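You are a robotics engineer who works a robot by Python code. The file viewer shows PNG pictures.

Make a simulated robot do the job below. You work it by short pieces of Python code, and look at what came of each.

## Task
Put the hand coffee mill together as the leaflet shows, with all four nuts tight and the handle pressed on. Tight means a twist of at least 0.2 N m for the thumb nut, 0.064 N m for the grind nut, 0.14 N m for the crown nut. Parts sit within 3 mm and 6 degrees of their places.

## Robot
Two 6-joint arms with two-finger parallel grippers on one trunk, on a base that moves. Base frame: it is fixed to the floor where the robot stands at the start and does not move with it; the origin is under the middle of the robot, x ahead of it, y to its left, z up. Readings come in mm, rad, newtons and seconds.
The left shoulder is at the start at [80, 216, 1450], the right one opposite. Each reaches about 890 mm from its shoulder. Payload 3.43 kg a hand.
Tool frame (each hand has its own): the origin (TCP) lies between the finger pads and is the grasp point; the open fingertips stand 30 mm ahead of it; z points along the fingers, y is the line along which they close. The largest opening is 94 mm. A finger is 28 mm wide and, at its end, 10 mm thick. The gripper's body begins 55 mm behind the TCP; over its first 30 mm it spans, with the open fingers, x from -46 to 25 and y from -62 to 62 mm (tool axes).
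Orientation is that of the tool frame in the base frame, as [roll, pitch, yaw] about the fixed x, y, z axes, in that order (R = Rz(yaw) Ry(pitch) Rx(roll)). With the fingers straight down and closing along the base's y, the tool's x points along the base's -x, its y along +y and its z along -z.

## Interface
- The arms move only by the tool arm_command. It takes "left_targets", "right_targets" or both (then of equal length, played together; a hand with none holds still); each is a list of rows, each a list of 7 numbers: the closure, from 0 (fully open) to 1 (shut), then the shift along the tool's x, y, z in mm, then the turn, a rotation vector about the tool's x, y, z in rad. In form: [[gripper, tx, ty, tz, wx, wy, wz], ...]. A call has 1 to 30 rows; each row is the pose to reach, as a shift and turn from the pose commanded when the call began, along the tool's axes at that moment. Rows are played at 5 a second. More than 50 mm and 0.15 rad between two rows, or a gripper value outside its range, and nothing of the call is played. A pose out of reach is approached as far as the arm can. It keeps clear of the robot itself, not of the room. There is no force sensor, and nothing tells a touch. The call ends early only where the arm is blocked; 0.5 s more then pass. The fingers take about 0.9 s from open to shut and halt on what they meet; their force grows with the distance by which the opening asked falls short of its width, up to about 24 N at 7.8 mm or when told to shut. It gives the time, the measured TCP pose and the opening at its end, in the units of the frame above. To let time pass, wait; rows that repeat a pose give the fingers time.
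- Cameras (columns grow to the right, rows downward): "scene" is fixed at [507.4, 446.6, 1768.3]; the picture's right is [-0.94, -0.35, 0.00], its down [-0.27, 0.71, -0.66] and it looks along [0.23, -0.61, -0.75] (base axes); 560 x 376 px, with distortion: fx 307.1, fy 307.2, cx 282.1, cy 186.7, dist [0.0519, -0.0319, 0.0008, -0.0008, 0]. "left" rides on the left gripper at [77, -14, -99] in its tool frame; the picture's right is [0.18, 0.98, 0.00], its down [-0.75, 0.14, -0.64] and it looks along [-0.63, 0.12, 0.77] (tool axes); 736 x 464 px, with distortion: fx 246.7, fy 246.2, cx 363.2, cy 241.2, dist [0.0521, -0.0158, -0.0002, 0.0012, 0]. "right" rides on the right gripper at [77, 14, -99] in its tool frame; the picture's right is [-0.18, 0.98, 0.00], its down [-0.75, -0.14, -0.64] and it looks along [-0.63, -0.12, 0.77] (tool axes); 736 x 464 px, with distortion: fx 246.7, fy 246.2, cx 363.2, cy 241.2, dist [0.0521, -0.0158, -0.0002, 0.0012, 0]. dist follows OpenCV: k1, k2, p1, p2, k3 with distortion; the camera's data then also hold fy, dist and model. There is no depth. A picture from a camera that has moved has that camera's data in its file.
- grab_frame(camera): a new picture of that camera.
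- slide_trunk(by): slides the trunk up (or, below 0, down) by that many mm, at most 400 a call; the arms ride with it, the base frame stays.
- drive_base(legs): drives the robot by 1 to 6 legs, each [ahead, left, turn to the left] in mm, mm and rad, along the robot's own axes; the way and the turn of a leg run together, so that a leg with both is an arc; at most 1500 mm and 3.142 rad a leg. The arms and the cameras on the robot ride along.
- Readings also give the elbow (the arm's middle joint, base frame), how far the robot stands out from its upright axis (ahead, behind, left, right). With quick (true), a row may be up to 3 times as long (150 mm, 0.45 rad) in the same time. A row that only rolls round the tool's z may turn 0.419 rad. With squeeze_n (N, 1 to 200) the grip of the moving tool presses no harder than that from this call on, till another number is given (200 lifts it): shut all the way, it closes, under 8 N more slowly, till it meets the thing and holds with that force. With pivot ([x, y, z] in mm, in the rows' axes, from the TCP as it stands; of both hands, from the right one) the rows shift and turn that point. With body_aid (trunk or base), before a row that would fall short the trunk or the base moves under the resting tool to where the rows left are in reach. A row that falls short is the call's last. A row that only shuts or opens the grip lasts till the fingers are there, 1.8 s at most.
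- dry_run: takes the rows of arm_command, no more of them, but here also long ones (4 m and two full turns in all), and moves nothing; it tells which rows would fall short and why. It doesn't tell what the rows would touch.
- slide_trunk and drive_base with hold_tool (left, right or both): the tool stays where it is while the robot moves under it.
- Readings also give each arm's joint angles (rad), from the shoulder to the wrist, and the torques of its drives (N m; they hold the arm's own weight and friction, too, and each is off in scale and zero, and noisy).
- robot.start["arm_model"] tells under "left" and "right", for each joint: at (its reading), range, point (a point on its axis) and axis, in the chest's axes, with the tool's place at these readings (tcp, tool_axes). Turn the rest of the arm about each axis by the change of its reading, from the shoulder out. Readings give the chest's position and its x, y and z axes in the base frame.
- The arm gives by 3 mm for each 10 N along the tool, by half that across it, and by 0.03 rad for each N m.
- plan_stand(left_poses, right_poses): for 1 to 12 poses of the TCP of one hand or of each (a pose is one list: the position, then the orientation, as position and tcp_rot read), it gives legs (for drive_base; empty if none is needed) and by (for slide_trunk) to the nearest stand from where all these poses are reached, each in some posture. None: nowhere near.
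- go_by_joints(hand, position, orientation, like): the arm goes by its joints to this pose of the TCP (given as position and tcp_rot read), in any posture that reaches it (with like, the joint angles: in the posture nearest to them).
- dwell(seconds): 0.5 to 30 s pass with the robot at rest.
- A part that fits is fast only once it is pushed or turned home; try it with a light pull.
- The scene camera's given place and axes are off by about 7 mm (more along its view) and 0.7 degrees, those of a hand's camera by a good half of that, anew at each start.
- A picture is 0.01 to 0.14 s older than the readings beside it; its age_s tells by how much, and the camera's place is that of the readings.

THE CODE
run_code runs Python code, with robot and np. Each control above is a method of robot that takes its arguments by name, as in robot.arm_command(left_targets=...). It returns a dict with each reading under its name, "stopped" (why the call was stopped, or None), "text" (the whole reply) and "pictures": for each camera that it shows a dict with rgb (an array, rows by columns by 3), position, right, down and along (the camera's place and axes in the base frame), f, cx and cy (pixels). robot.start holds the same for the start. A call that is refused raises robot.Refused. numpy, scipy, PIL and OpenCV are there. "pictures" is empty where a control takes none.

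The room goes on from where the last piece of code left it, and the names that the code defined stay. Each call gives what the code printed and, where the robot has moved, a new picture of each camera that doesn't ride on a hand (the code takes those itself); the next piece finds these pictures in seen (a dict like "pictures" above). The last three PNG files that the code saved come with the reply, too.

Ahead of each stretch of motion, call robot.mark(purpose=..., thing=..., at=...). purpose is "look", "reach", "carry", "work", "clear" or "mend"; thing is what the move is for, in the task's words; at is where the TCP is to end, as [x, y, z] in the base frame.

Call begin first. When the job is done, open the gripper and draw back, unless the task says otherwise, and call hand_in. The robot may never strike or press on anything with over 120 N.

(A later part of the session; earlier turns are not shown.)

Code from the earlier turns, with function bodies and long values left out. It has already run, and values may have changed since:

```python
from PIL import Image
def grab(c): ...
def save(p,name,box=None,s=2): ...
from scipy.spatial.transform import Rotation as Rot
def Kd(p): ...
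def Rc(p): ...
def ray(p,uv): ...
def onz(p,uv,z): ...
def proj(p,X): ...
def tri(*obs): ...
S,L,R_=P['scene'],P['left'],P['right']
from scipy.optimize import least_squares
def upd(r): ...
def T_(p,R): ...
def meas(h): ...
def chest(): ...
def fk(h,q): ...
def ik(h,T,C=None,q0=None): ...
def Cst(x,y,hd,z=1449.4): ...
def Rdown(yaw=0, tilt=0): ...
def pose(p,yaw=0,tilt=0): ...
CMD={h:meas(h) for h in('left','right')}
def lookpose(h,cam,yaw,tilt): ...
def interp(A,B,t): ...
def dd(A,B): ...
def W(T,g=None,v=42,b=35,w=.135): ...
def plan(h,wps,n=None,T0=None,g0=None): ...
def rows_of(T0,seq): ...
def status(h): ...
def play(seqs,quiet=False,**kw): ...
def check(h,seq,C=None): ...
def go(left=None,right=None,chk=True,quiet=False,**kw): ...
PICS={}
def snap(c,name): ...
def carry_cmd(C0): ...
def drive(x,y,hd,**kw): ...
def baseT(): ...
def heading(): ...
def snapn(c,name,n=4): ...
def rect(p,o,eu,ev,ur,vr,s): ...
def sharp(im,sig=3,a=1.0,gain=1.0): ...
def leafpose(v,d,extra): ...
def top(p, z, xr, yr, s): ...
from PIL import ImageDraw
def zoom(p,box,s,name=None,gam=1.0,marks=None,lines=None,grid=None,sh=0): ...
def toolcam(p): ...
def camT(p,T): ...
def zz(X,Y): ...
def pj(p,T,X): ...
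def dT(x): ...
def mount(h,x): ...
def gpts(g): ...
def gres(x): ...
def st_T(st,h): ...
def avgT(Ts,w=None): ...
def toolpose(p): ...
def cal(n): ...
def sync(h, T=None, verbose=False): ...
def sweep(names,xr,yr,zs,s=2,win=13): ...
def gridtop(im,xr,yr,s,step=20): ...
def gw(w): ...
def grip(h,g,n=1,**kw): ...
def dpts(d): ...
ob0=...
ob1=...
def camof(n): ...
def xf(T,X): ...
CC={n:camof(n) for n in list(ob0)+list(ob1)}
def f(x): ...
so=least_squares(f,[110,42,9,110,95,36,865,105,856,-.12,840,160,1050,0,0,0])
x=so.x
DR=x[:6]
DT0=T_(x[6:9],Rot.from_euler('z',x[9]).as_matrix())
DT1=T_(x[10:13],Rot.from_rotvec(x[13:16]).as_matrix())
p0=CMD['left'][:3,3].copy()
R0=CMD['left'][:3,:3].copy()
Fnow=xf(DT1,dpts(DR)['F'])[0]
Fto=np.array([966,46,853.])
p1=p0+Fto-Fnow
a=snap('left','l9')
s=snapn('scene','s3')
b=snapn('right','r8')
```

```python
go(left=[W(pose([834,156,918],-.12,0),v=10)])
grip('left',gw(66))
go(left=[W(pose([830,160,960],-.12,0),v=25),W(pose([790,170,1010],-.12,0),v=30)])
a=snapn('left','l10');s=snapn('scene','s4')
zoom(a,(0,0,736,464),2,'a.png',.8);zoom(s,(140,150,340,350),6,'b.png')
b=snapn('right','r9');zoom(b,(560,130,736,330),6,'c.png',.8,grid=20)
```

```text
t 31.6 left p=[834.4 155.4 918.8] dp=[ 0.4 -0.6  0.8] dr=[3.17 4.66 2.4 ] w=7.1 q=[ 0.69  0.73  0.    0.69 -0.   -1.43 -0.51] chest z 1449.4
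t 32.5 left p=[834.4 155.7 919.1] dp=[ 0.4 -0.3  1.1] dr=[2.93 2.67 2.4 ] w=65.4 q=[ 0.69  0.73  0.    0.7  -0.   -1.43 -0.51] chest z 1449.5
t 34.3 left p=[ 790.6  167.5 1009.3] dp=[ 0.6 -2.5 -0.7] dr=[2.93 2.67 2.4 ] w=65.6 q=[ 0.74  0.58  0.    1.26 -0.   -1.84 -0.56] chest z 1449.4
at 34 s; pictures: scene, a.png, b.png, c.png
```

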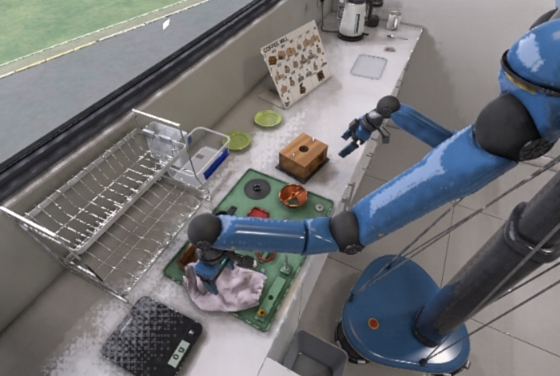

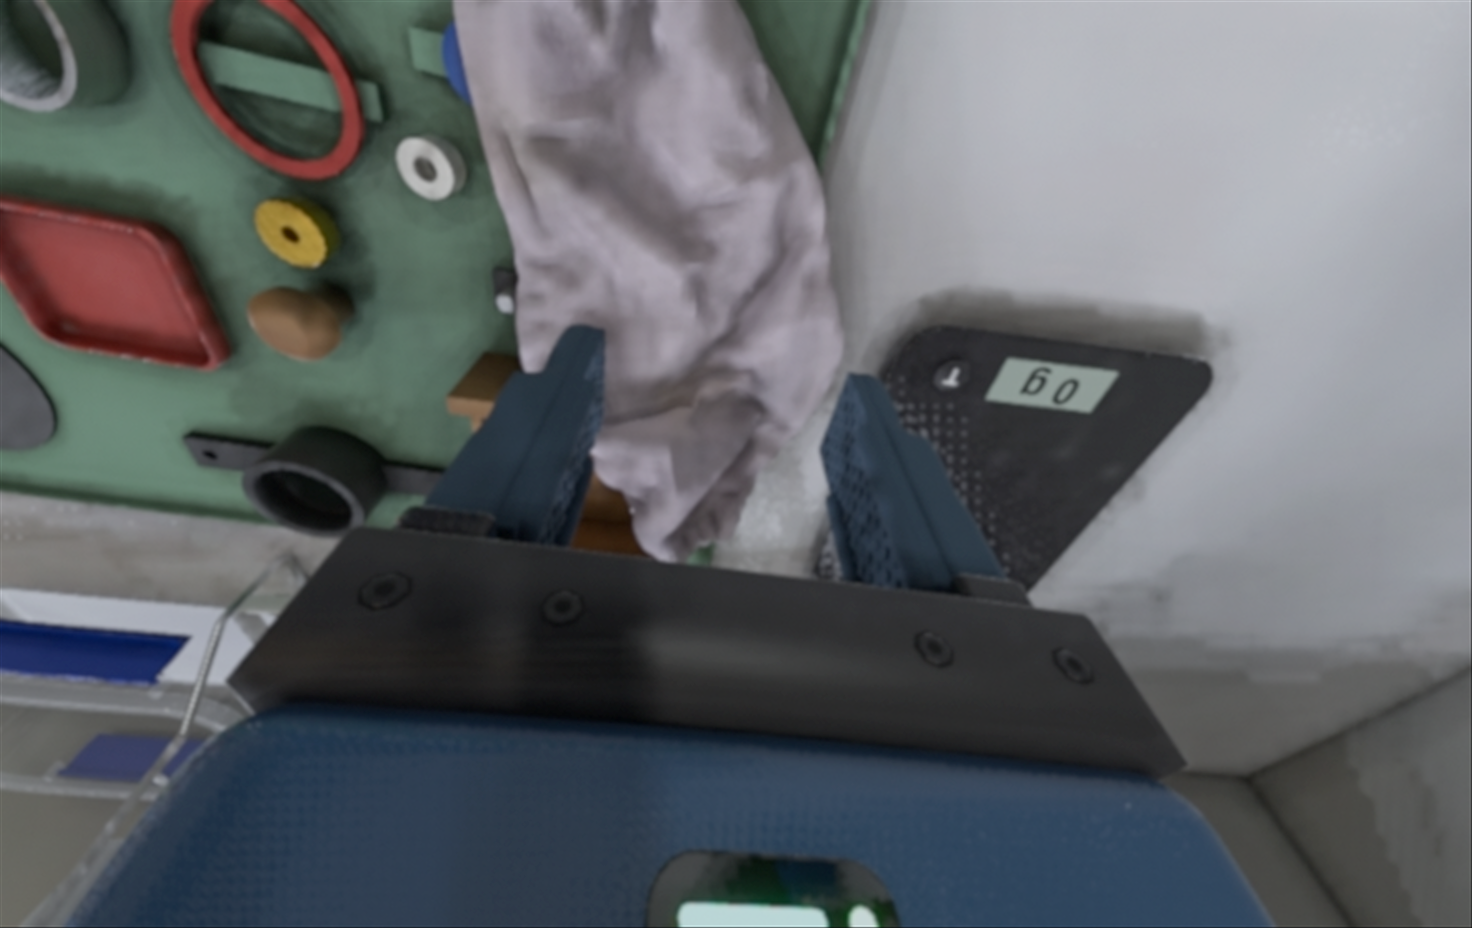

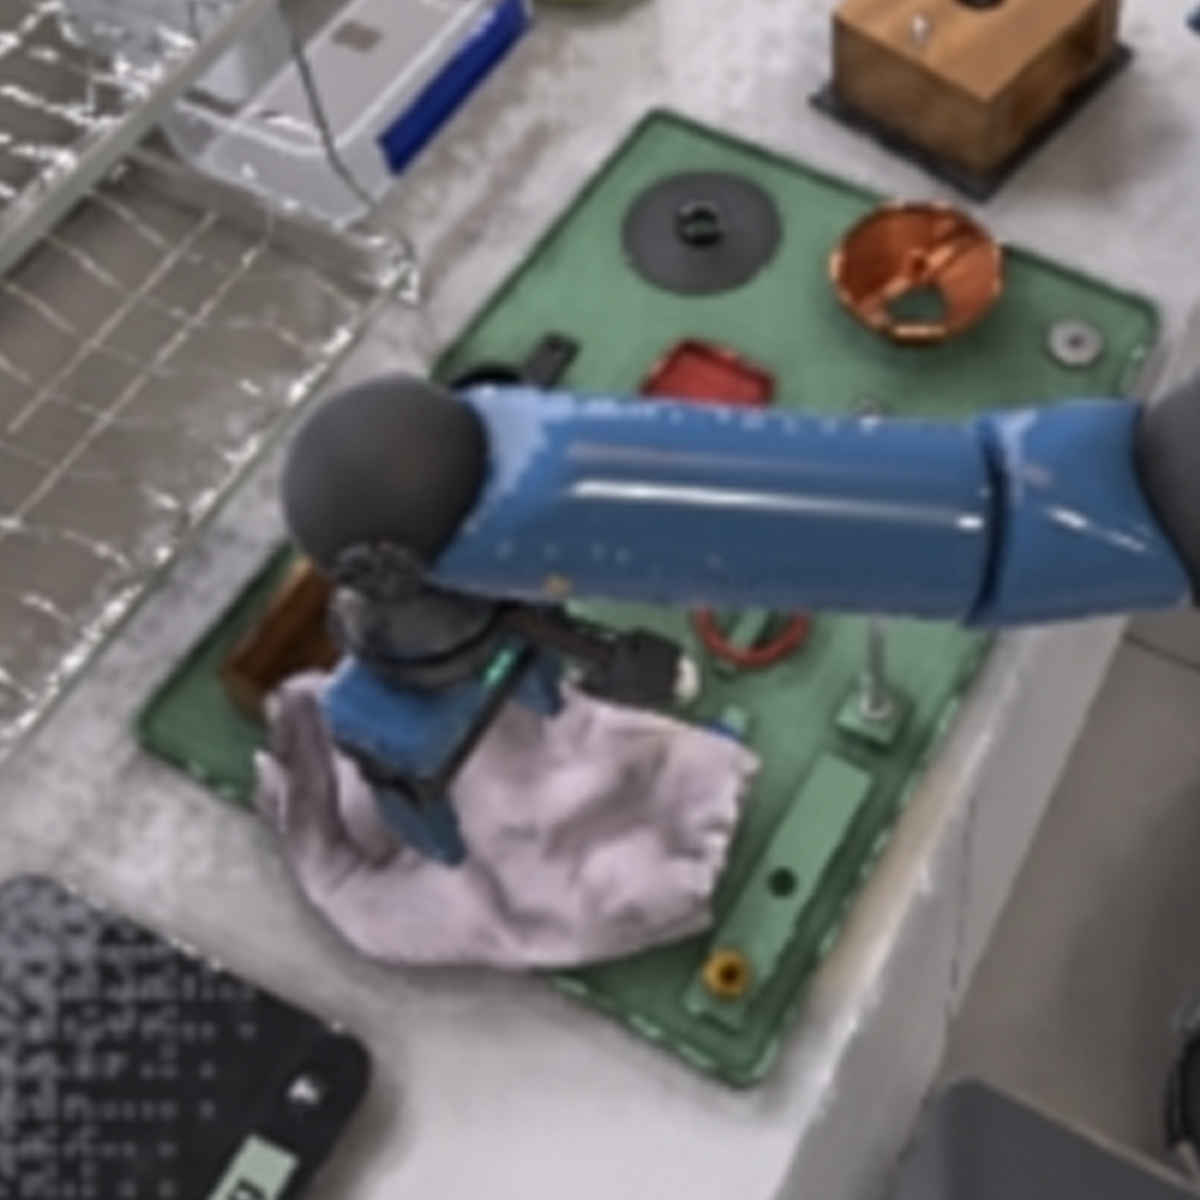

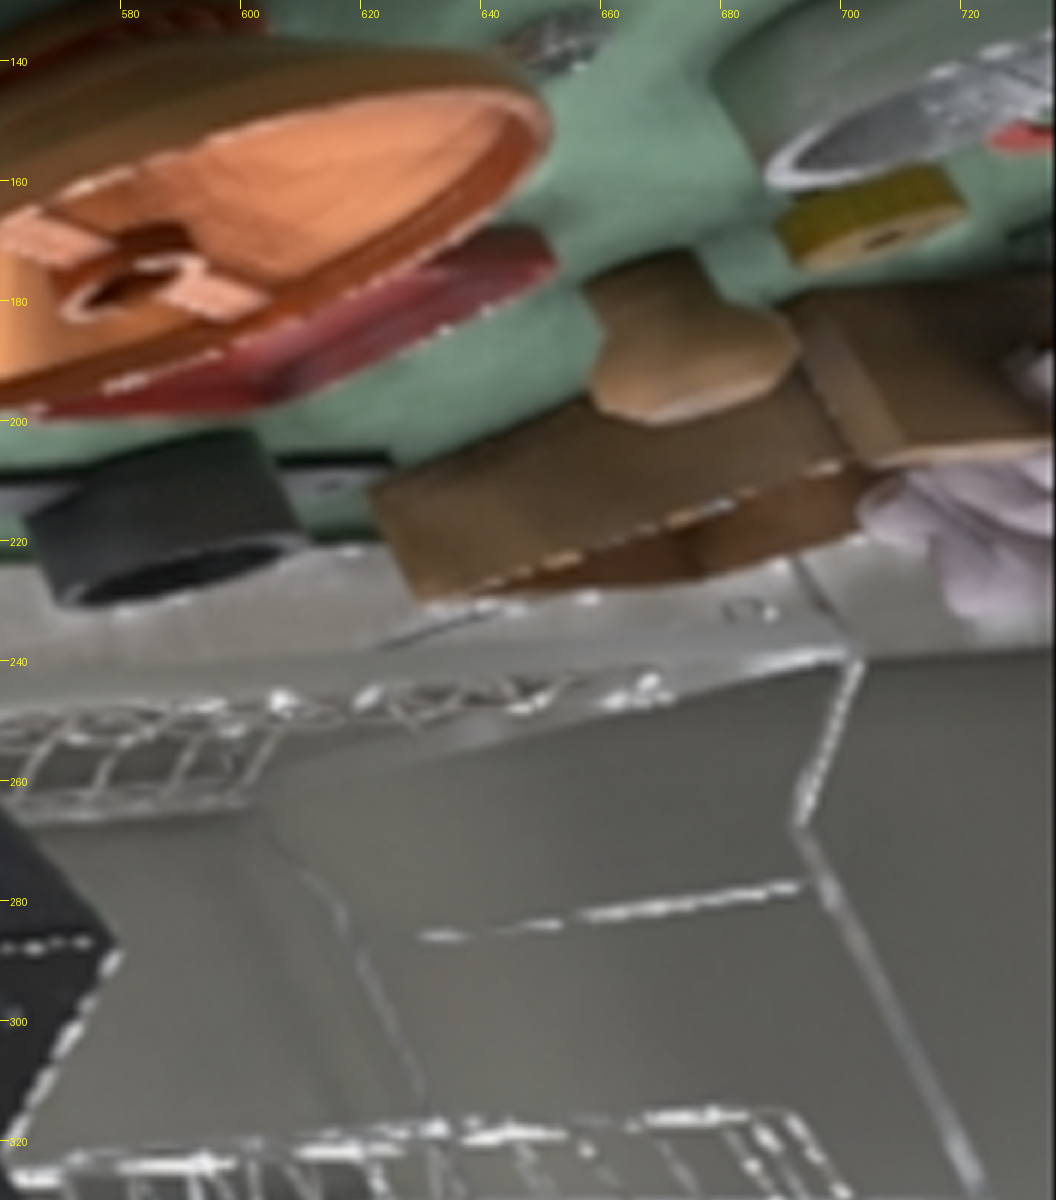

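```python
def sp(X,Y): return (140+X/6,150+Y/6)
pts={n:onz(S,sp(*uv),z) for n,(uv,z) in dict(brass=((622,902),866),blue=((716,748),866),crown=((626,742),870),crankL=((485,826),870),white=((677,677),874),bush=((728,973),875),pin=((574,677),885)).items()}
for n,v in pts.items(): print(n,v)
print('white',tri((cal('l1'),(770/2,212/2)),(cal('l10'),(426/2,169/2)),(cal('l4'),(556/2,10/2))))
print('nut',tri((cal('l1'),(665/2,234/2)),(cal('l10'),(290/2,235/2)),(cal('l4'),(391/2,39/2)),(cal('l9'),(184/2,126/2))))
print('pin',tri((cal('l1'),(783/2,292/2)),(cal('l4'),(601/2,170/2)),(cal('l6'),(130+95/3,60+158/3))),tri((cal('l7'),(484/2,122/2)),(cal('l10'),(503/2,301/2))))
xr,yr=(660,960),(20,260)
im=gridtop(sharp(top(cal('l10'),884,xr,yr,4),4,.7,1.3),xr,yr,4)
I=Image.fromarray(im);d=ImageDraw.Draw(I)
for n,v in pts.items(): X,Y=(yr[1]-v[1])*4,(xr[1]-v[0])*4;d.ellipse([X-44,Y-44,X+44,Y+44],outline=(255,0,255));d.text((X,Y),n)
I.save('a.png')
```

```text
brass [734.2  164.17 866.  ]
blue [722.95  75.52 866.  ]
crown [766.8   90.42 870.  ]
crankL [813.6  155.05 870.  ]
white [756.09  49.79 874.  ]
bush [670.8  179.57 875.  ]
pin [803.23  73.4  885.  ]
white (array([760.04,  49.55, 873.01]), array([0.31, 0.92, 0.65]))
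nut (array([789.48, -16.19, 869.94]), array([0.46, 0.61, 0.98, 1.09]))
pin (array([808.01,  71.96, 879.77]), array([0.77, 0.48, 1.25])) (array([808.79,  68.37, 873.04]), array([0.66, 0.66]))
at 34 s; pictures: a.png
```

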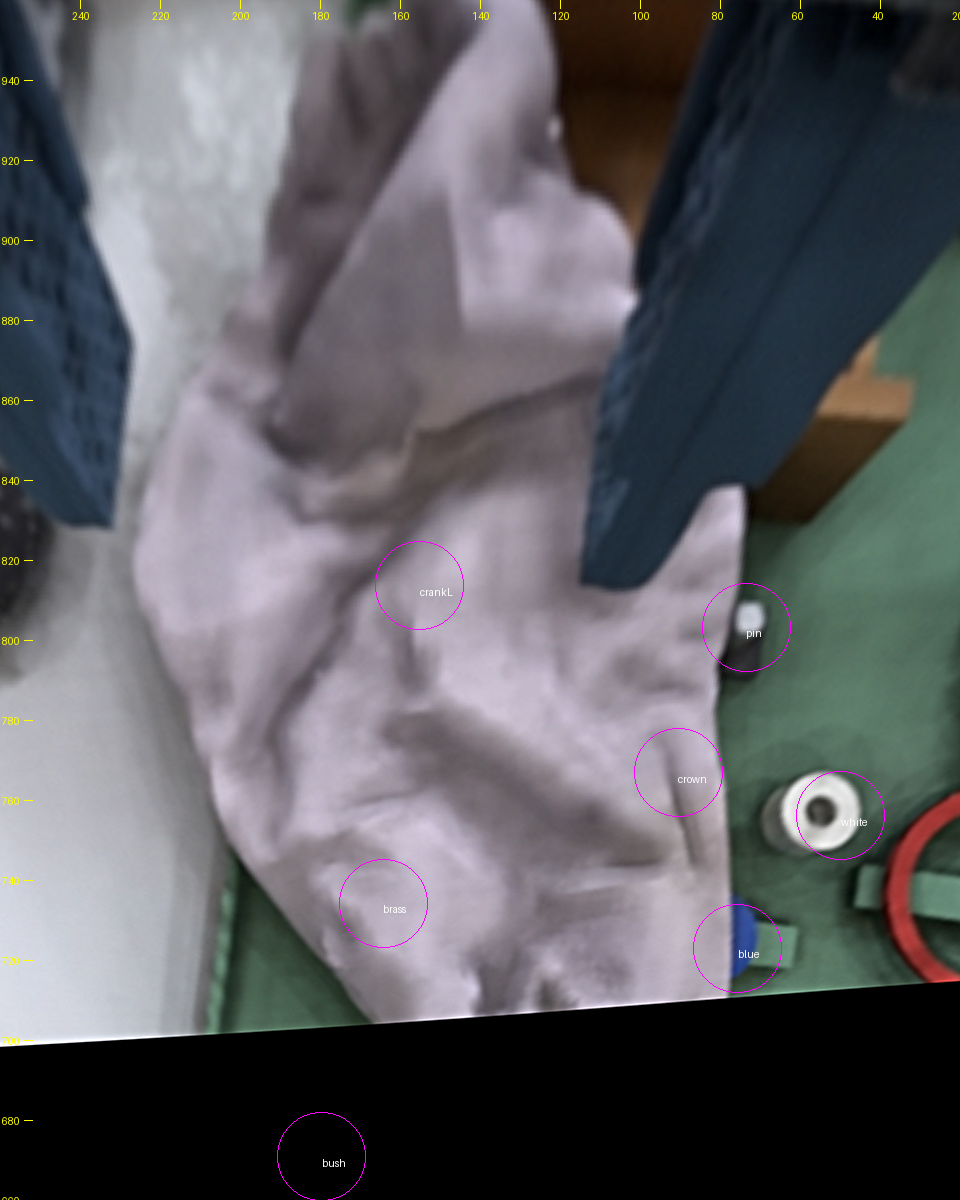

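```python
CL=np.array([776,155,898.])
robot.mark(purpose='reach',thing='cloth that covers the parts',at=list(map(float,CL)))
go(left=[W(pose(CL+[0,0,45],-.12,0),gw(58)),W(pose(CL,-.12,0),v=18)])
grip('left',1.0)
robot.mark(purpose='carry',thing='cloth that covers the parts',at=[680,385,900])
go(left=[W(pose(CL+[0,4,60],-.12,0),v=15)])
a=snap('left','l11');s=snapn('scene','s5')
zoom(a,(0,0,736,464),2,'a.png',.8);zoom(s,(140,150,340,350),6,'b.png')
b=snapn('right','r10');zoom(b,(560,130,736,330),6,'c.png',.8,grid=20)
```

```text
t 36.1 left p=[777.7 153.4 898.8] dp=[ 1.7 -1.6  0.8] dr=[4.92 2.43 2.4 ] w=57.1 q=[ 0.73  0.51  0.    1.03 -0.   -1.54 -0.55] chest z 1449.4
t 41.4 left p=[777.6 153.7 898.3] dp=[ 1.6 -1.3  0.3] dr=[3.17 4.66 2.4 ] w=8.2 q=[ 0.73  0.51  0.    1.03 -0.   -1.54 -0.55] chest z 1449.4
t 43.1 left p=[777.  157.2 957.5] dp=[ 1.  -1.8 -0.5] dr=[3.17 4.66 2.4 ] w=8.4 q=[ 0.73  0.51  0.    1.22 -0.   -1.73 -0.55] chest z 1449.4
at 44 s; pictures: scene, a.png, b.png, c.png
```

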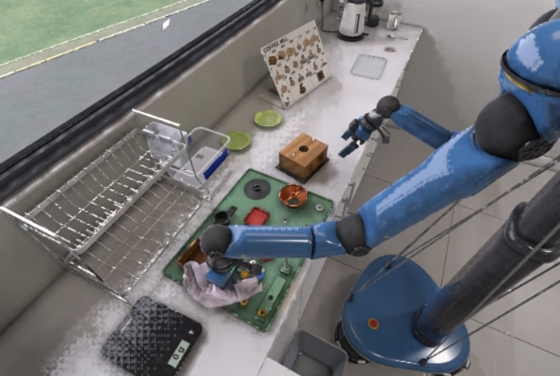

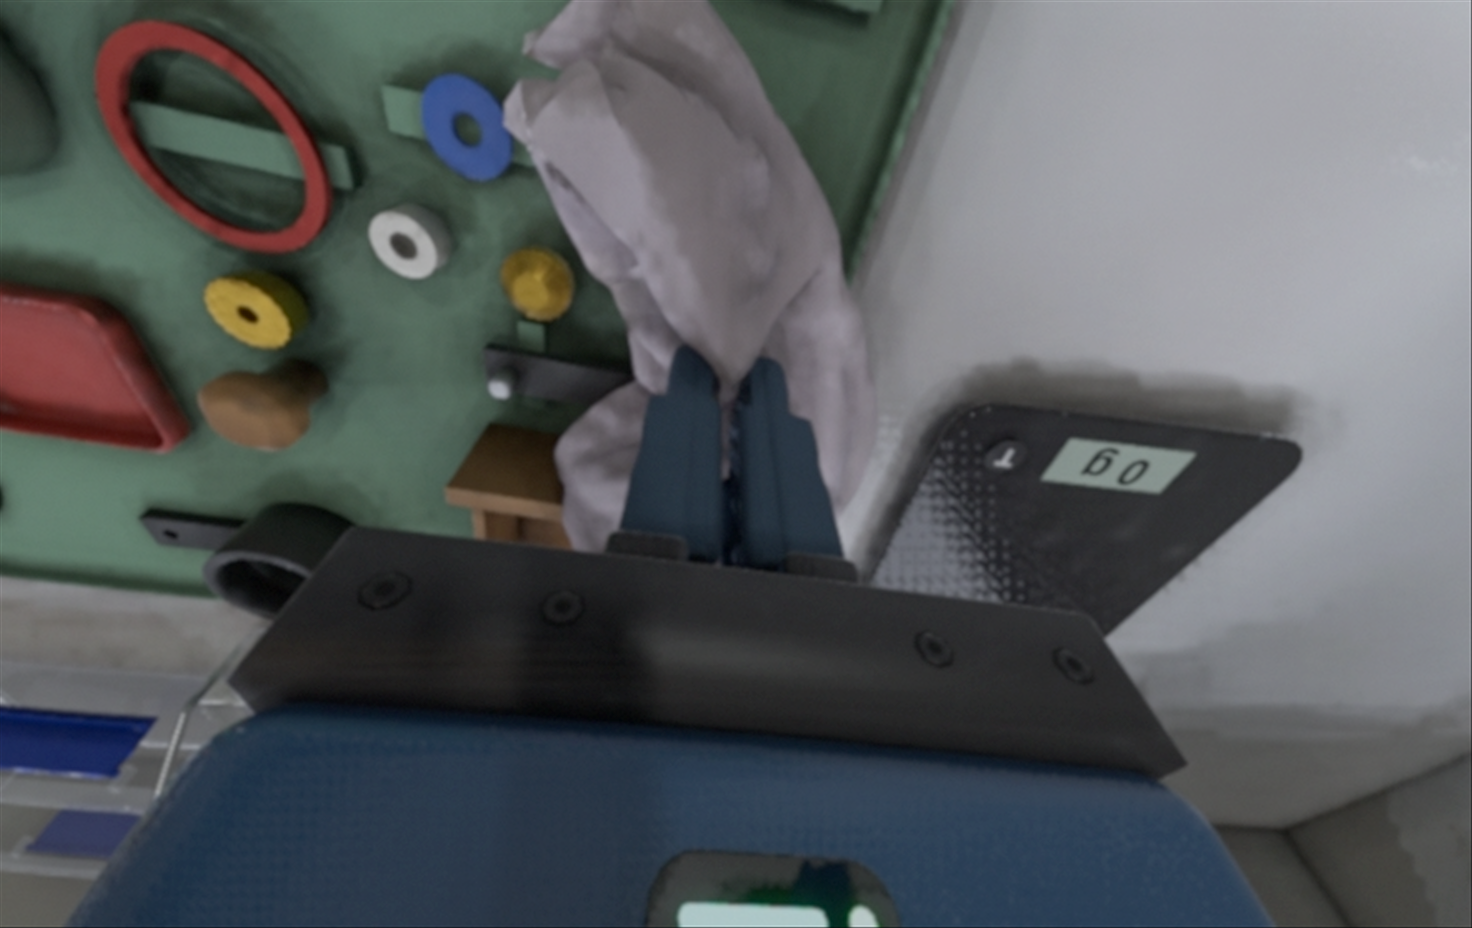

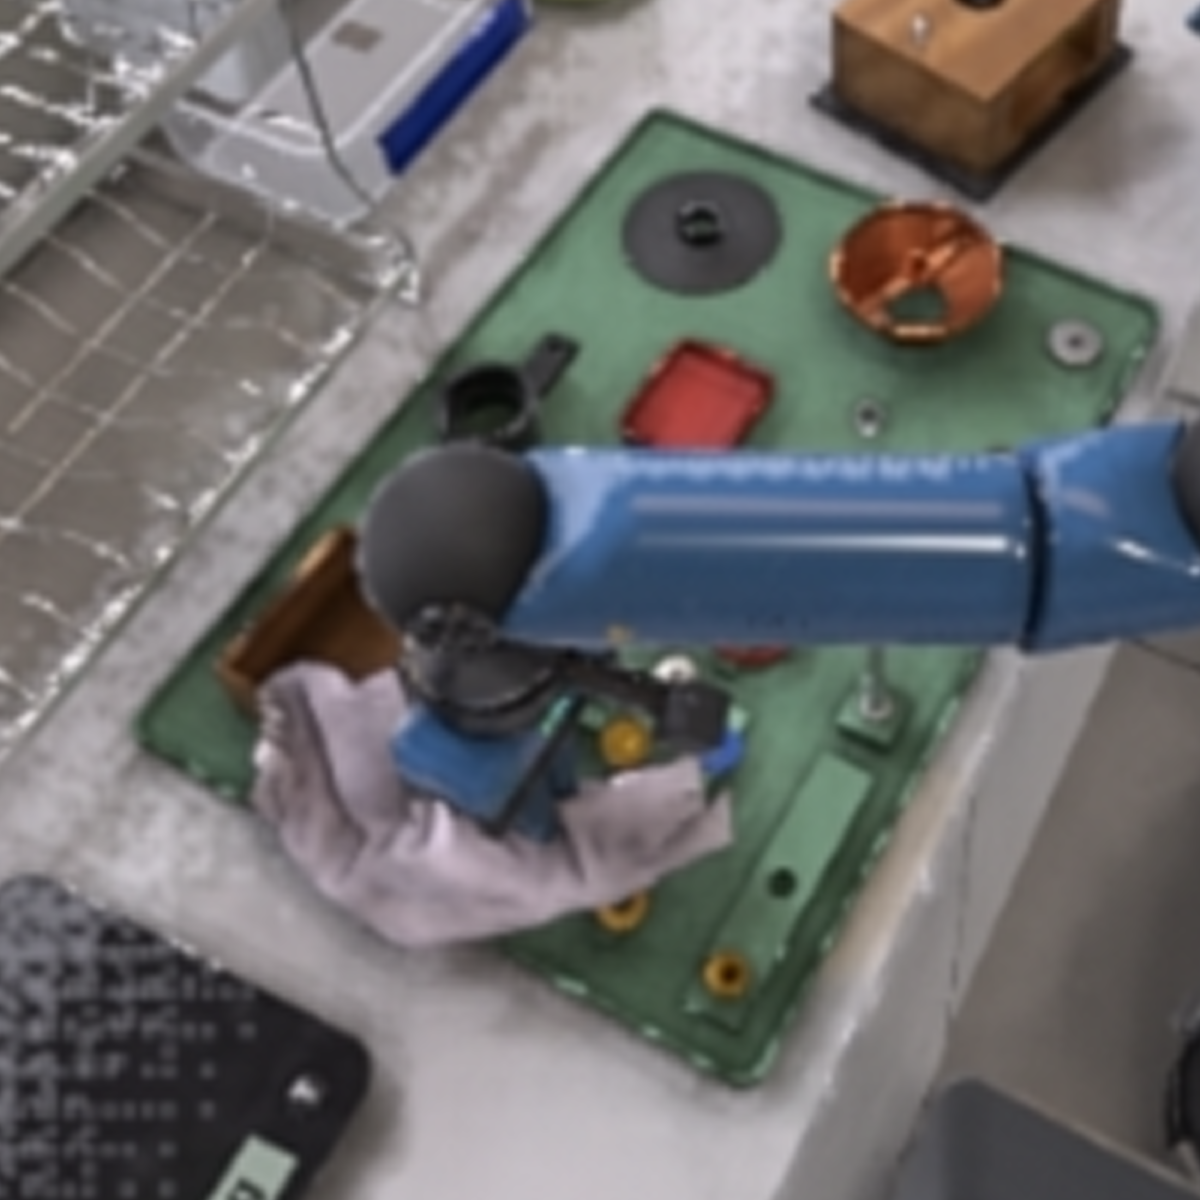

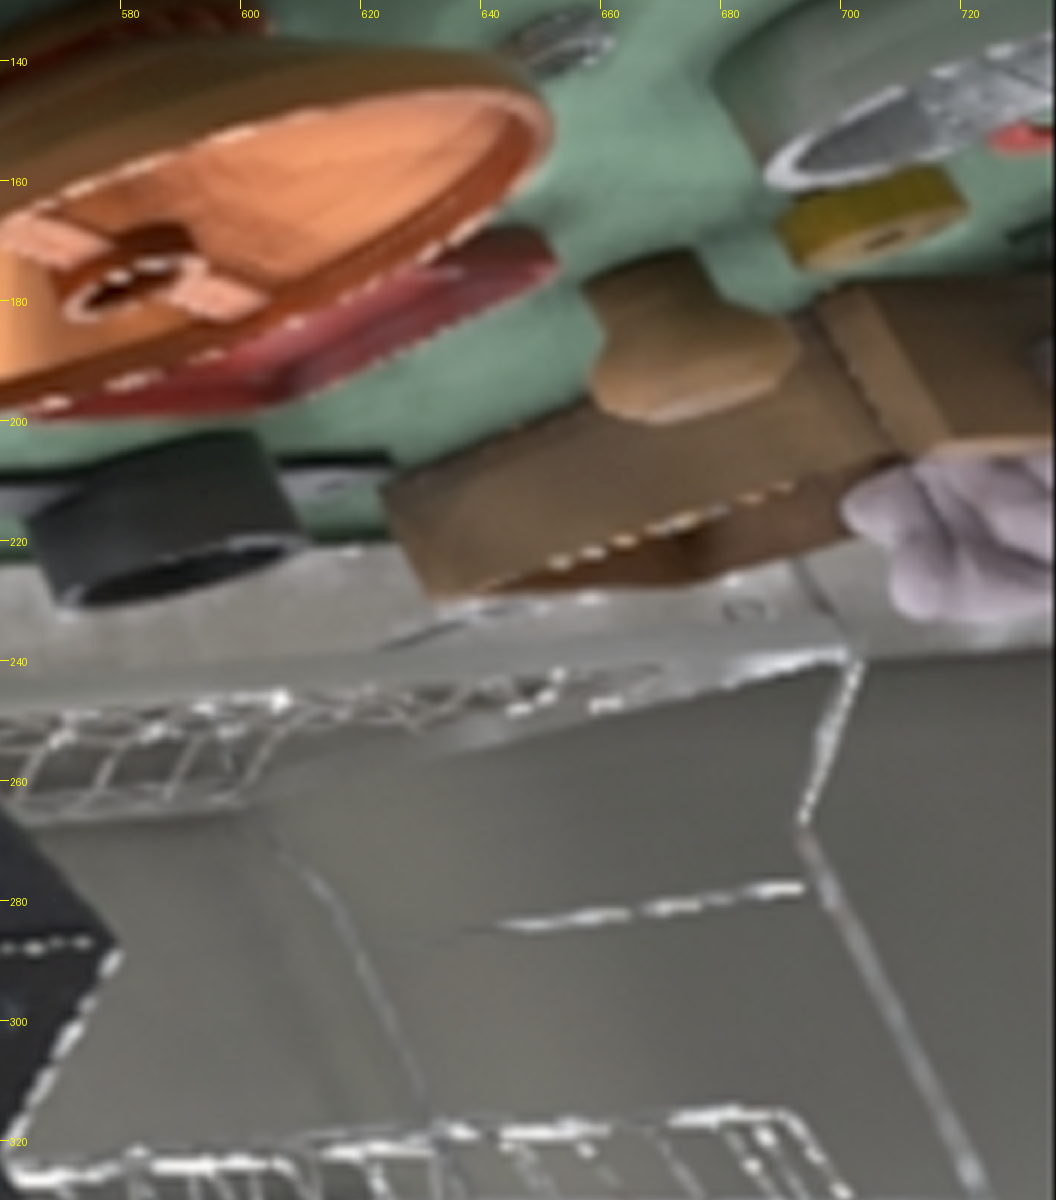

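```python
go(left=[W(pose([800,168,1025],-.12,0),v=15)])
a=snap('left','l12');s=snapn('scene','s6')
zoom(a,(0,0,736,464),2,'a.png',.8);zoom(s,(140,150,340,350),6,'b.png')
b=snapn('right','r11');zoom(b,(560,130,736,330),6,'c.png',.8,grid=20)
```

```text
t 45.5 left p=[ 800.4  165.4 1024.9] dp=[ 0.4 -2.6 -0.1] dr=[3.17 4.66 2.4 ] w=8.5 q=[ 0.73  0.61  0.    1.25 -0.   -1.87 -0.55] chest z 1449.4
at 47 s; pictures: scene, a.png, b.png, c.png
```

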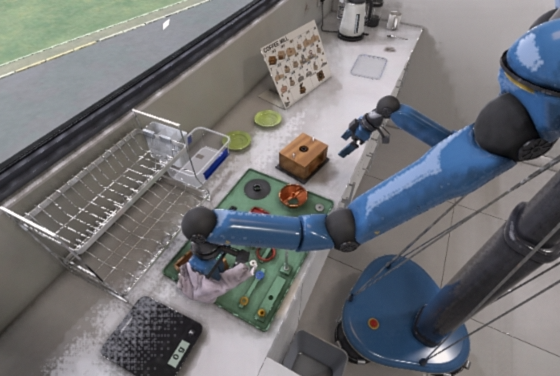

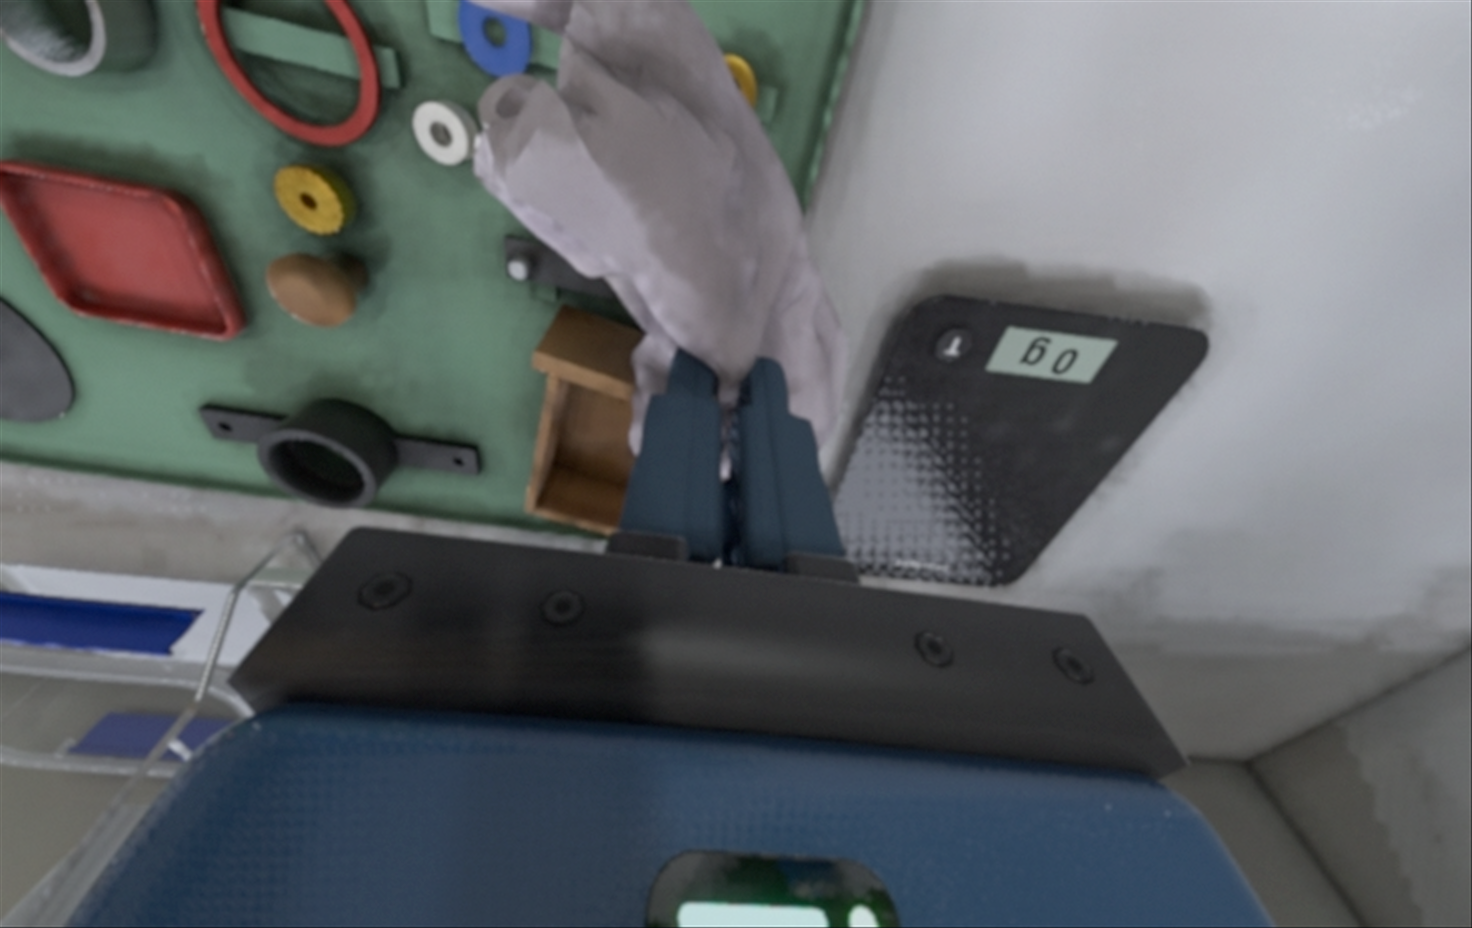

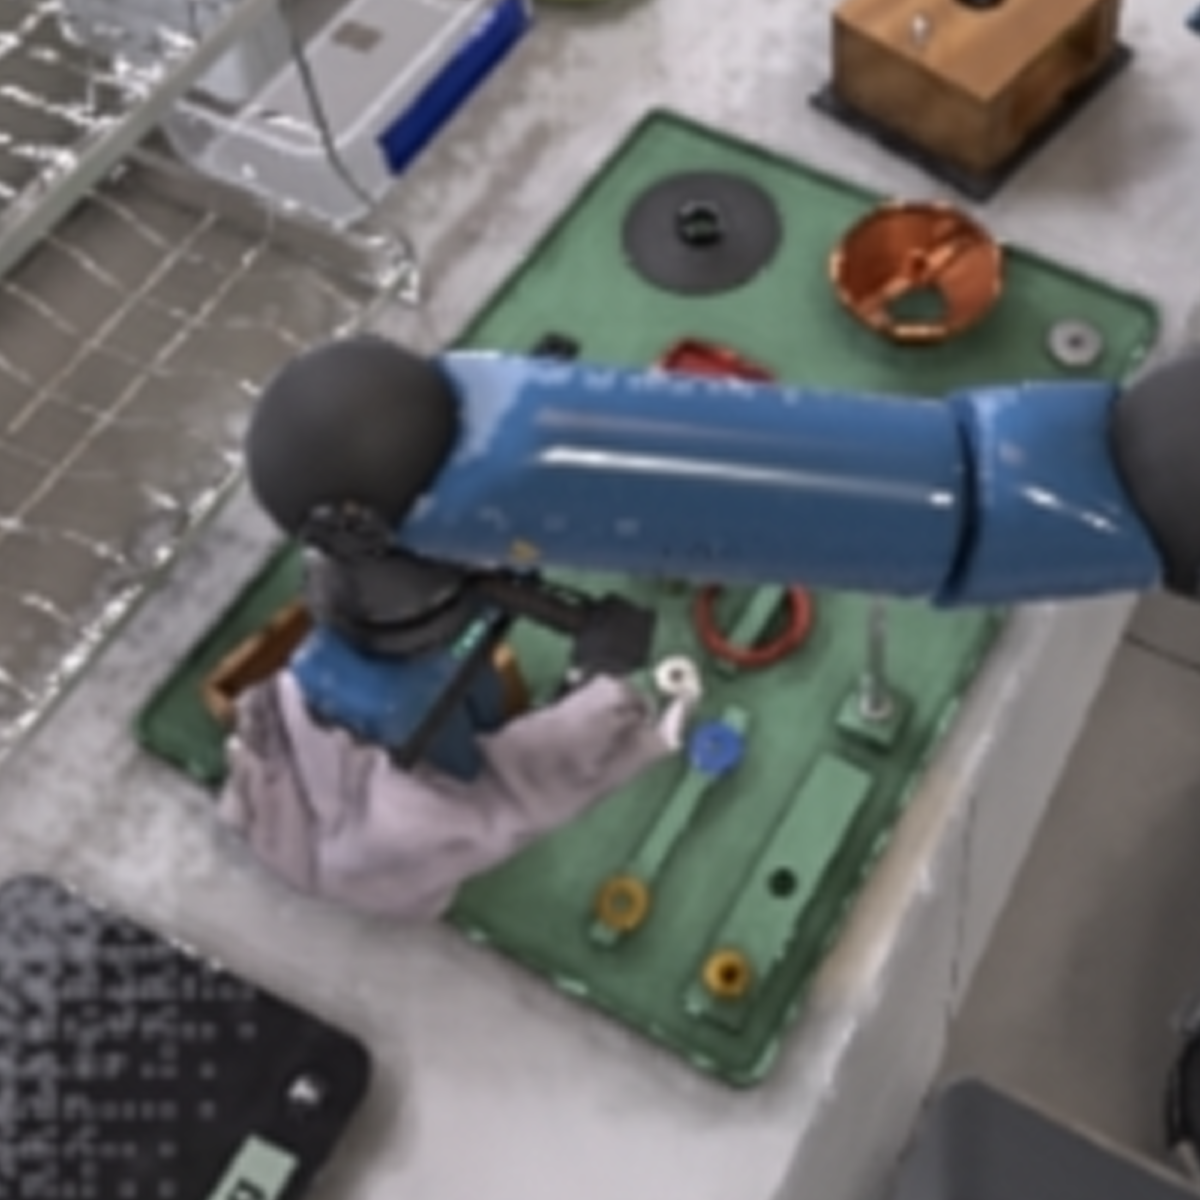

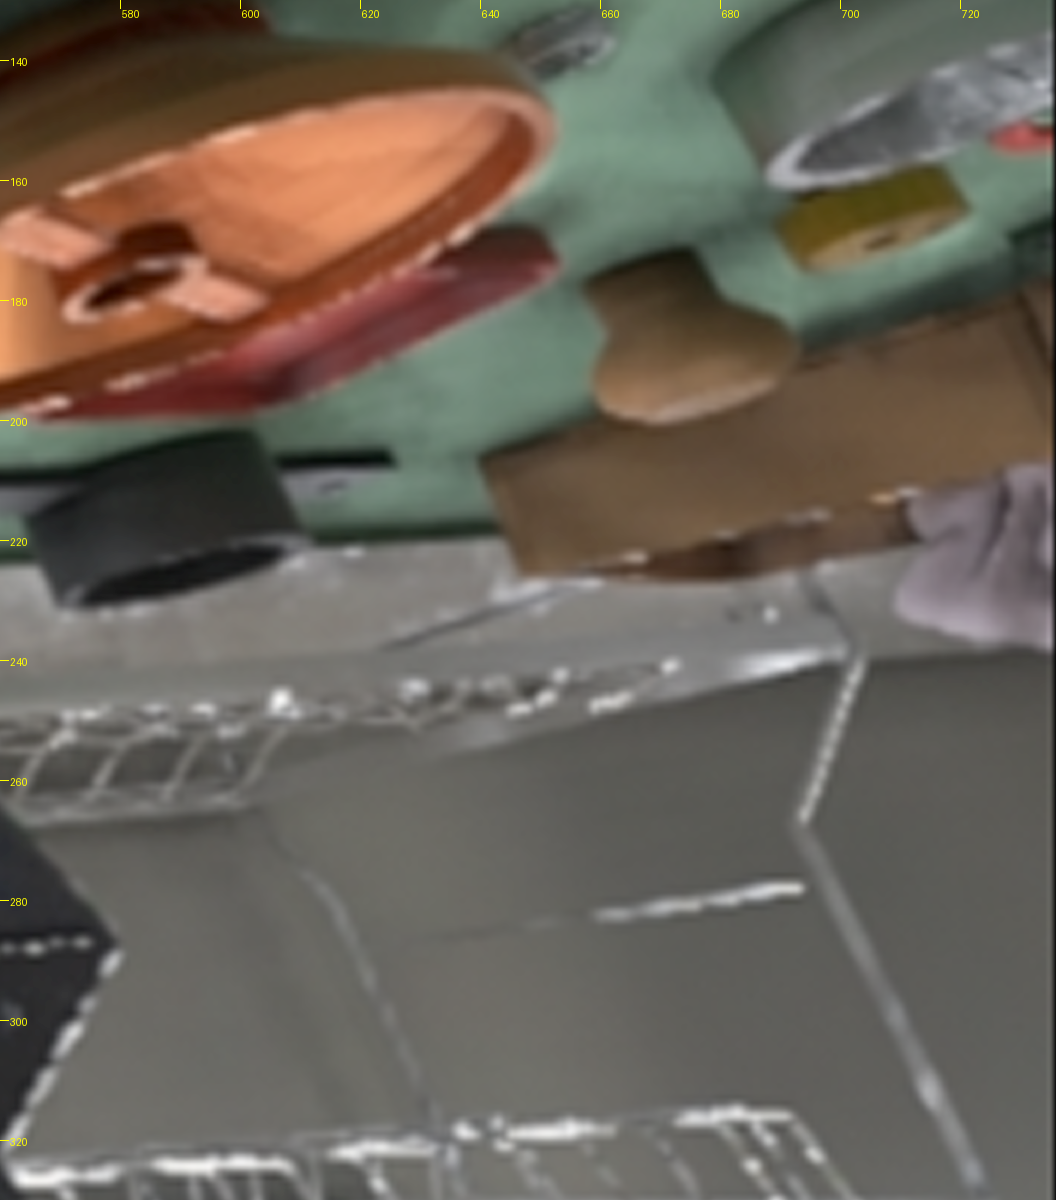

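```python
def fitdrawer(ob,T0,flat=False,z=None):
    CC={n:camof(n) for n in ob};Q=dpts(DR)
    def mk(x): return T_(T0[:3,3]+x[:3],Rot.from_rotvec(x[3:]).as_matrix()@T0[:3,:3])
    def f(x):
        T=mk(x);r=[]
        for n,o in ob.items():
            for k,uv in o.items(): r+=list((pj(*CC[n],xf(T,Q[k]))[0]-uv)*(.4 if n[0]=='s' else 1))
        return np.array(r)
    so=least_squares(f,np.zeros(6));T=mk(so.x);print(T[:3,3],Rot.from_matrix(T[:3,:3]).as_euler('xyz',degrees=True),so.fun);return T
DT2=fitdrawer({'l12':dict(A=(267,175),B=(281.5,152.5),C=(266,183.5),D=(263,256)),'r11':dict(D=(647,226),F=(639.7,205.8)),'s6':dict(E=(173.7,264.5))},DT0)
for k,v in dpts(DR).items(): print(k,xf(DT2,v)[0])
print('tip in drawer frame',xf(np.linalg.inv(DT2)@toolpose(PICS['l12']),[0,0,30]))
print('bin',tri((S,(905/3,990/3)),(cal('l0'),(655/2,185/2)),(cal('r0'),(1010/2,178/2))))
print('bin',tri((S,(1045/3,1058/3)),(cal('r0'),(960/2,125/2))))
print('bin2',[onz(cal('l0'),(u/2,v/2),280) for u,v in [(655,185),(810,232),(868,15),(690,-30)]])
zoom(PICS['s6'],(260,230,500,376),5,'a.png',.8,grid=20,marks=proj(S,[[159+330*np.cos(t),-247+330*np.sin(t),100] for t in np.arange(0,6.28,.2)]))
```

```text
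[848.43 136.31 857.2 ] [  1.07   3.81 -17.58] [-0.05  0.21  0.06  0.28 -0.1  -0.3  -0.11  0.49  0.87  0.45 -0.57 -1.59 -0.14 -0.6 ]
A [834.34  81.39 904.61]
B [831.54  83.23 856.16]
C [842.82  78.71 904.02]
D [949.    53.02 894.38]
E [978.21 144.81 896.17]
F [946.34  54.77 848.43]
G [868.12 187.55 906.69]
H [865.32 189.39 858.24]
I [975.55 146.56 850.23]
tip in drawer frame [[-63.68  16.37 132.16]]
bin (array([592.57,   9.74, 286.25]), array([15.47,  9.04,  8.45]))
bin (array([443.71, -20.78, 243.12]), array([93.64, 93.64]))
bin2 [array([602.18,  12.62, 280.  ]), array([619.49, 246.02, 280.  ]), array([386.61, 243.94, 280.  ]), array([388.61,  33.05, 280.  ])]
at 47 s; pictures: a.png
```

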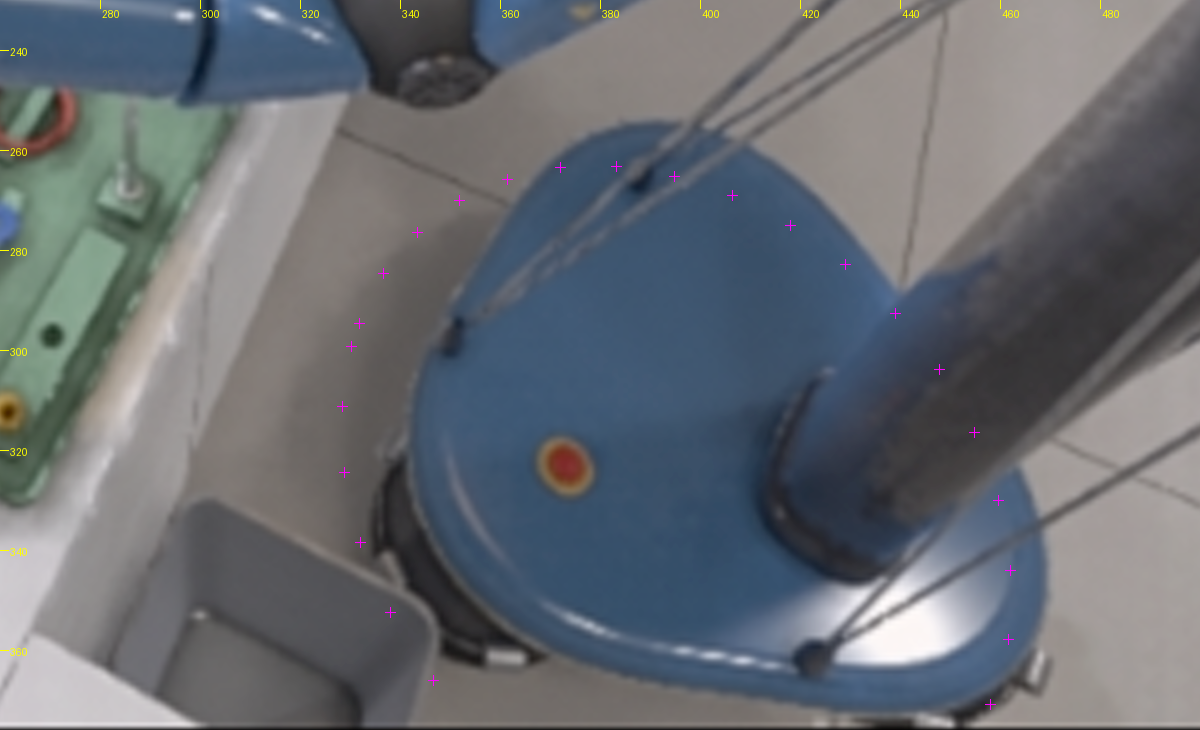

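```python
Bi=np.linalg.inv(baseT())
for nm,z,pp in(('wheel',100,[(338,322),(334.5,333),(338,346),(347,358),(360,362.5),(369,361)]),('body',200,[(385,254),(370,262),(355,283),(343,305),(343,330),(352,347),(372,360),(420,370),(450,372),(469,345),(440,290),(410,261)])):
    for uv in pp:
        X=xf(Bi,onz(S,uv,z))[0];print(nm,X[:2],round(np.hypot(*X[:2])),round(np.degrees(np.arctan2(X[1],X[0]))))
print([onz(S,uv,z) for uv in[(347,352),(340,340),(301,330)] for z in(250,290,330)])
print('kick',[onz(R_,(u/2,v/2),100) for u,v in[(450,227),(690,210),(925,182)]])
print('door handle',tri((R_,(700/2,335/2)),(S,(1052/3,552/3))))
```

```text
wheel [221.99 172.22] 281 38
wheel [208.78 228.63] 310 48
wheel [164.41 268.89] 315 59
wheel [103.69 287.13] 305 70
wheel [ 45.7  265.47] 269 80
wheel [ 15.01 233.34] 234 86
body [ 196.75 -272.21] 336 -54
body [ 240.26 -175.36] 297 -36
body [246.67 -16.95] 247 -4
body [238.38 122.01] 268 27
body [178.93 224.3 ] 287 51
body [109.35 262.34] 284 67
body [ 13.02 253.29] 254 87
body [-170.26  157.91] 232 137
body [-276.13   84.12] 289 163
body [-309.18  -79.1 ] 319 -166
body [-115.72 -255.75] 281 -114
body [  69.78 -317.59] 325 -78
[array([363.23,  14.76, 250.  ]), array([367.03,  26.14, 290.  ]), array([370.82,  37.52, 330.  ]), array([403.36, -21.61, 250.  ]), array([406.1 ,  -9.27, 290.  ]), array([408.84,   3.06, 330.  ]), array([581.7 ,   1.29, 250.  ]), array([579.74,  13.02, 290.  ]), array([577.78,  24.75, 330.  ])]
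kick [array([ 540.98, -892.57,  100.  ]), array([ 590.31, -458.24,  100.  ]), array([626.47, -51.15, 100.  ])]
door handle (array([ 525.02, -398.42,  850.17]), array([16.39, 16.39]))
at 47 s; pictures: none, as the robot has not moved
```

```python
def base_clear(x,y,hd):
    th=np.radians(np.arange(0,360,4));tp=(th+np.pi/3)%(2*np.pi/3)-np.pi/3
    r=np.minimum(252/np.cos(tp*.8),325);Pp=np.c_[x+r*np.cos(th+hd),y+r*np.sin(th+hd)]
    binp=np.array([[365,25],[405,-5],[585,10],[375,245]]);
    seg=np.vstack([np.linspace(binp[0],binp[1],6),np.linspace(binp[1],binp[2],12),np.linspace(binp[0],binp[3],12)])
    db=np.min(np.linalg.norm(Pp[:,None]-seg[None],axis=2))
    rr=np.hypot(seg[:,0]-x,seg[:,1]-y);aa=np.arctan2(seg[:,1]-y,seg[:,0]-x)-hd;ins=(rr<np.minimum(252/np.cos(((aa+np.pi/3)%(2*np.pi/3)-np.pi/3)*.8),325)).any()
    dc=np.min(570+(Pp[:,1]+450)*.1-Pp[:,0])
    return (-db if ins else db),dc
print('now',base_clear(159,-247,-.305))
dy=-.3
G=xf(DT2,[4.5,-28,0])[0];G[2]=903
res=[]
for x in(200,230,260):
  for y in(-260,-290,-320):
    for hd in(.1,.3,.5,.7):
        c=base_clear(x,y,hd)
        if min(c)<35: continue
        for z in(1400,1330):
            C=Cst(x,y,hd,z)
            eL=ik('left',pose([800,215,950],-.12,0),C)[1]
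            eR=[ik('right',pose(G,dy+np.pi/2,t),C,[-.6,.8,0,.8,0,-1.4,0])[1] for t in(0,.3,.5)]
            if eL<25 and eR[2]<5: print(x,y,hd,z,np.round(c),round(eL),np.round(eR))
```

```text
now (np.float64(16.837624614576402), np.float64(167.76608404061903))
200 -260 0.5 1330 [49. 75.] 15 [43.  2.  0.]
200 -290 0.5 1330 [68. 72.] 25 [61. 20.  0.]
230 -290 0.5 1330 [47. 42.] 2 [46.  4.  0.]
230 -320 0.5 1330 [66. 39.] 13 [65. 23.  0.]
at 47 s; pictures: none, as the robot has not moved
```

```python
def lean(T,az,t,tip=30):
    Rm=Rot.from_rotvec(t*np.array([np.sin(az),-np.cos(az),0])).as_matrix()@T[:3,:3]
    return T_(T[:3,3]-tip*Rm[:,2],Rm)   # T's position is taken as the fingertip's
def legs_to(sts,start=None):
    B=baseT() if start is None else Cst(*start,0);legs=[];path=[]
    for x,y,hd in sts:
        h0=np.arctan2(B[1,0],B[0,0]);d=(np.linalg.inv(B)@np.array([x,y,0,1.]))[:2];th=hd-h0
        Af=lambda t: np.array([[np.sin(t),-(1-np.cos(t))],[1-np.cos(t),np.sin(t)]])/t if abs(t)>1e-6 else np.eye(2)
        v=np.linalg.solve(Af(th),d);legs.append([float(v[0]),float(v[1]),float(th)])
        for s_ in np.linspace(0,1,9)[1:]:
            q=Af(th*s_)@v*s_;w=B@np.array([q[0],q[1],0,1]);path.append((w[0],w[1],h0+th*s_))
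        B=Cst(x,y,hd,0)
    return legs,path
stA=(212,-275,.74)
legs,path=legs_to([(160,-320,-.05),stA]);print(legs)
TLh=lean(pose([803,203,918],-.12,0),.38,.48)
TRend=pose([730,-90,1090],.6,.6);CA=Cst(*stA,1330)
TRpre=Cst(159.2,-247.1,-.305,1330)@np.linalg.inv(CA)@TRend
print(TLh[:3,3],TRpre[:3,3],ik('right',TRend,CA),ik('right',TRpre))
q=None
for p in [(159,-247,-.305)]+path:
    C=Cst(*p,1330);q,e=ik('left',TLh,C,q);print(np.round(p,2),np.round(base_clear(*p)),round(e,1),q,(C@np.linalg.inv(CA)@TRend)[:3,3])
print(ik('right',pose([863,84,908],-.3,0),CA),ik('right',pose([863,84,1000],-.3,0),CA))
print(ik('left',lean(pose([690,300,960],-.12,0),.5,.48),CA),ik('left',lean(pose([680,385,875],-.12,0),.6,.4),CA))
```

```text
[[13.354002501361398, -72.67709530249924, 0.2498663968044768], [65.85394092859363, 25.418004875892006, 0.79]]
[790.13 197.86 944.61] [ 579.2  -602.28 1090.  ] (array([-0.06,  0.25,  0.  ,  2.39, -0.13, -2.01,  0.11]), np.float64(13.091334769176543)) (array([-0.05,  0.01,  0.  ,  2.24, -0.11, -1.66,  0.15]), np.float64(3.0660362814793856e-13))
[ 159.  -247.    -0.3] [ 17. 168.] 0.0 [ 0.82  0.37  0.    1.7   0.06 -1.6  -0.62] [ 579.   -602.18 1090.  ]
[ 158.55 -255.49   -0.27] [ 24. 171.] 0.0 [ 0.78  0.39  0.    1.67  0.06 -1.58 -0.62] [ 591.19 -595.16 1090.  ]
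[ 157.9  -264.7    -0.24] [ 31. 173.] 0.0 [ 0.75  0.41  0.    1.63  0.06 -1.57 -0.62] [ 600.93 -590.7  1090.  ]
[ 157.53 -273.93   -0.21] [ 39. 174.] 0.0 [ 0.73  0.44  0.    1.6   0.06 -1.56 -0.62] [ 610.52 -585.93 1090.  ]
[ 157.45 -283.17   -0.17] [ 46. 175.] 0.0 [ 0.7   0.46  0.    1.56  0.07 -1.55 -0.63] [ 619.96 -580.87 1090.  ]
[ 157.65 -292.4    -0.14] [ 53. 174.] 0.0 [ 0.67  0.48  0.    1.53  0.07 -1.53 -0.63] [ 629.24 -575.52 1090.  ]
[ 158.15 -301.62   -0.11] [ 60. 173.] 0.0 [ 0.64  0.5   0.    1.49  0.07 -1.52 -0.64] [ 638.35 -569.87 1090.  ]
[ 158.93 -310.83   -0.08] [ 68. 172.] 0.0 [ 0.62  0.52  0.    1.46  0.07 -1.5  -0.64] [ 647.27 -563.95 1090.  ]
[ 160.   -320.     -0.05] [ 74. 169.] 0.0 [ 0.59  0.54  0.    1.42  0.07 -1.49 -0.65] [ 656.01 -557.75 1090.  ]
[ 168.23 -316.83    0.05] [ 67. 157.] 0.0 [ 0.46  0.56  0.    1.39  0.06 -1.47 -0.62] [ 685.26 -504.52 1090.  ]
[ 176.11 -312.86    0.15] [ 61. 139.] 0.0 [ 0.33  0.58  0.    1.35  0.05 -1.46 -0.6 ] [ 709.12 -448.67 1090.  ]
[ 183.56 -308.14    0.25] [ 58. 116.] 0.0 [ 0.21  0.61  0.    1.3   0.04 -1.43 -0.57] [ 727.36 -390.73 1090.  ]
[ 190.5  -302.7     0.34] [61. 96.] 0.0 [ 0.09  0.65  0.    1.24  0.02 -1.41 -0.55] [ 739.8  -331.28 1090.  ]
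[ 196.88 -296.61    0.44] [68. 79.] 0.0 [-0.03  0.69  0.    1.16  0.02 -1.37 -0.53] [ 746.32 -270.89 1090.  ]
[ 202.62 -289.92    0.54] [71. 66.] 0.0 [-0.15  0.74  0.    1.07  0.01 -1.33 -0.52] [ 746.85 -210.15 1090.  ]
[ 207.68 -282.69    0.64] [73. 57.] 0.0 [-0.26  0.79  0.    0.97  0.   -1.28 -0.5 ] [ 741.4  -149.66 1090.  ]
[ 212.   -275.      0.74] [72. 50.] 0.0 [-0.37  0.86  0.    0.84 -0.   -1.22 -0.49] [ 730.  -90. 1090.]
(array([-0.06,  1.04,  0.  ,  0.43, -0.  , -1.48,  1.1 ]), np.float64(2.3824884594053255e-13)) (array([-0.06,  1.01,  0.  ,  0.79,  0.  , -1.8 ,  1.1 ]), np.float64(3.074981149767689e-13))
(array([-0.16,  0.68,  0.  ,  1.31,  0.04, -1.51, -0.7 ]), np.float64(1.632619163983006e-13)) (array([-0.05,  0.88,  0.  ,  0.69,  0.04, -1.17, -0.82]), np.float64(1.2393646949907725e-11))
at 47 s; pictures: none, as the robot has not moved
```

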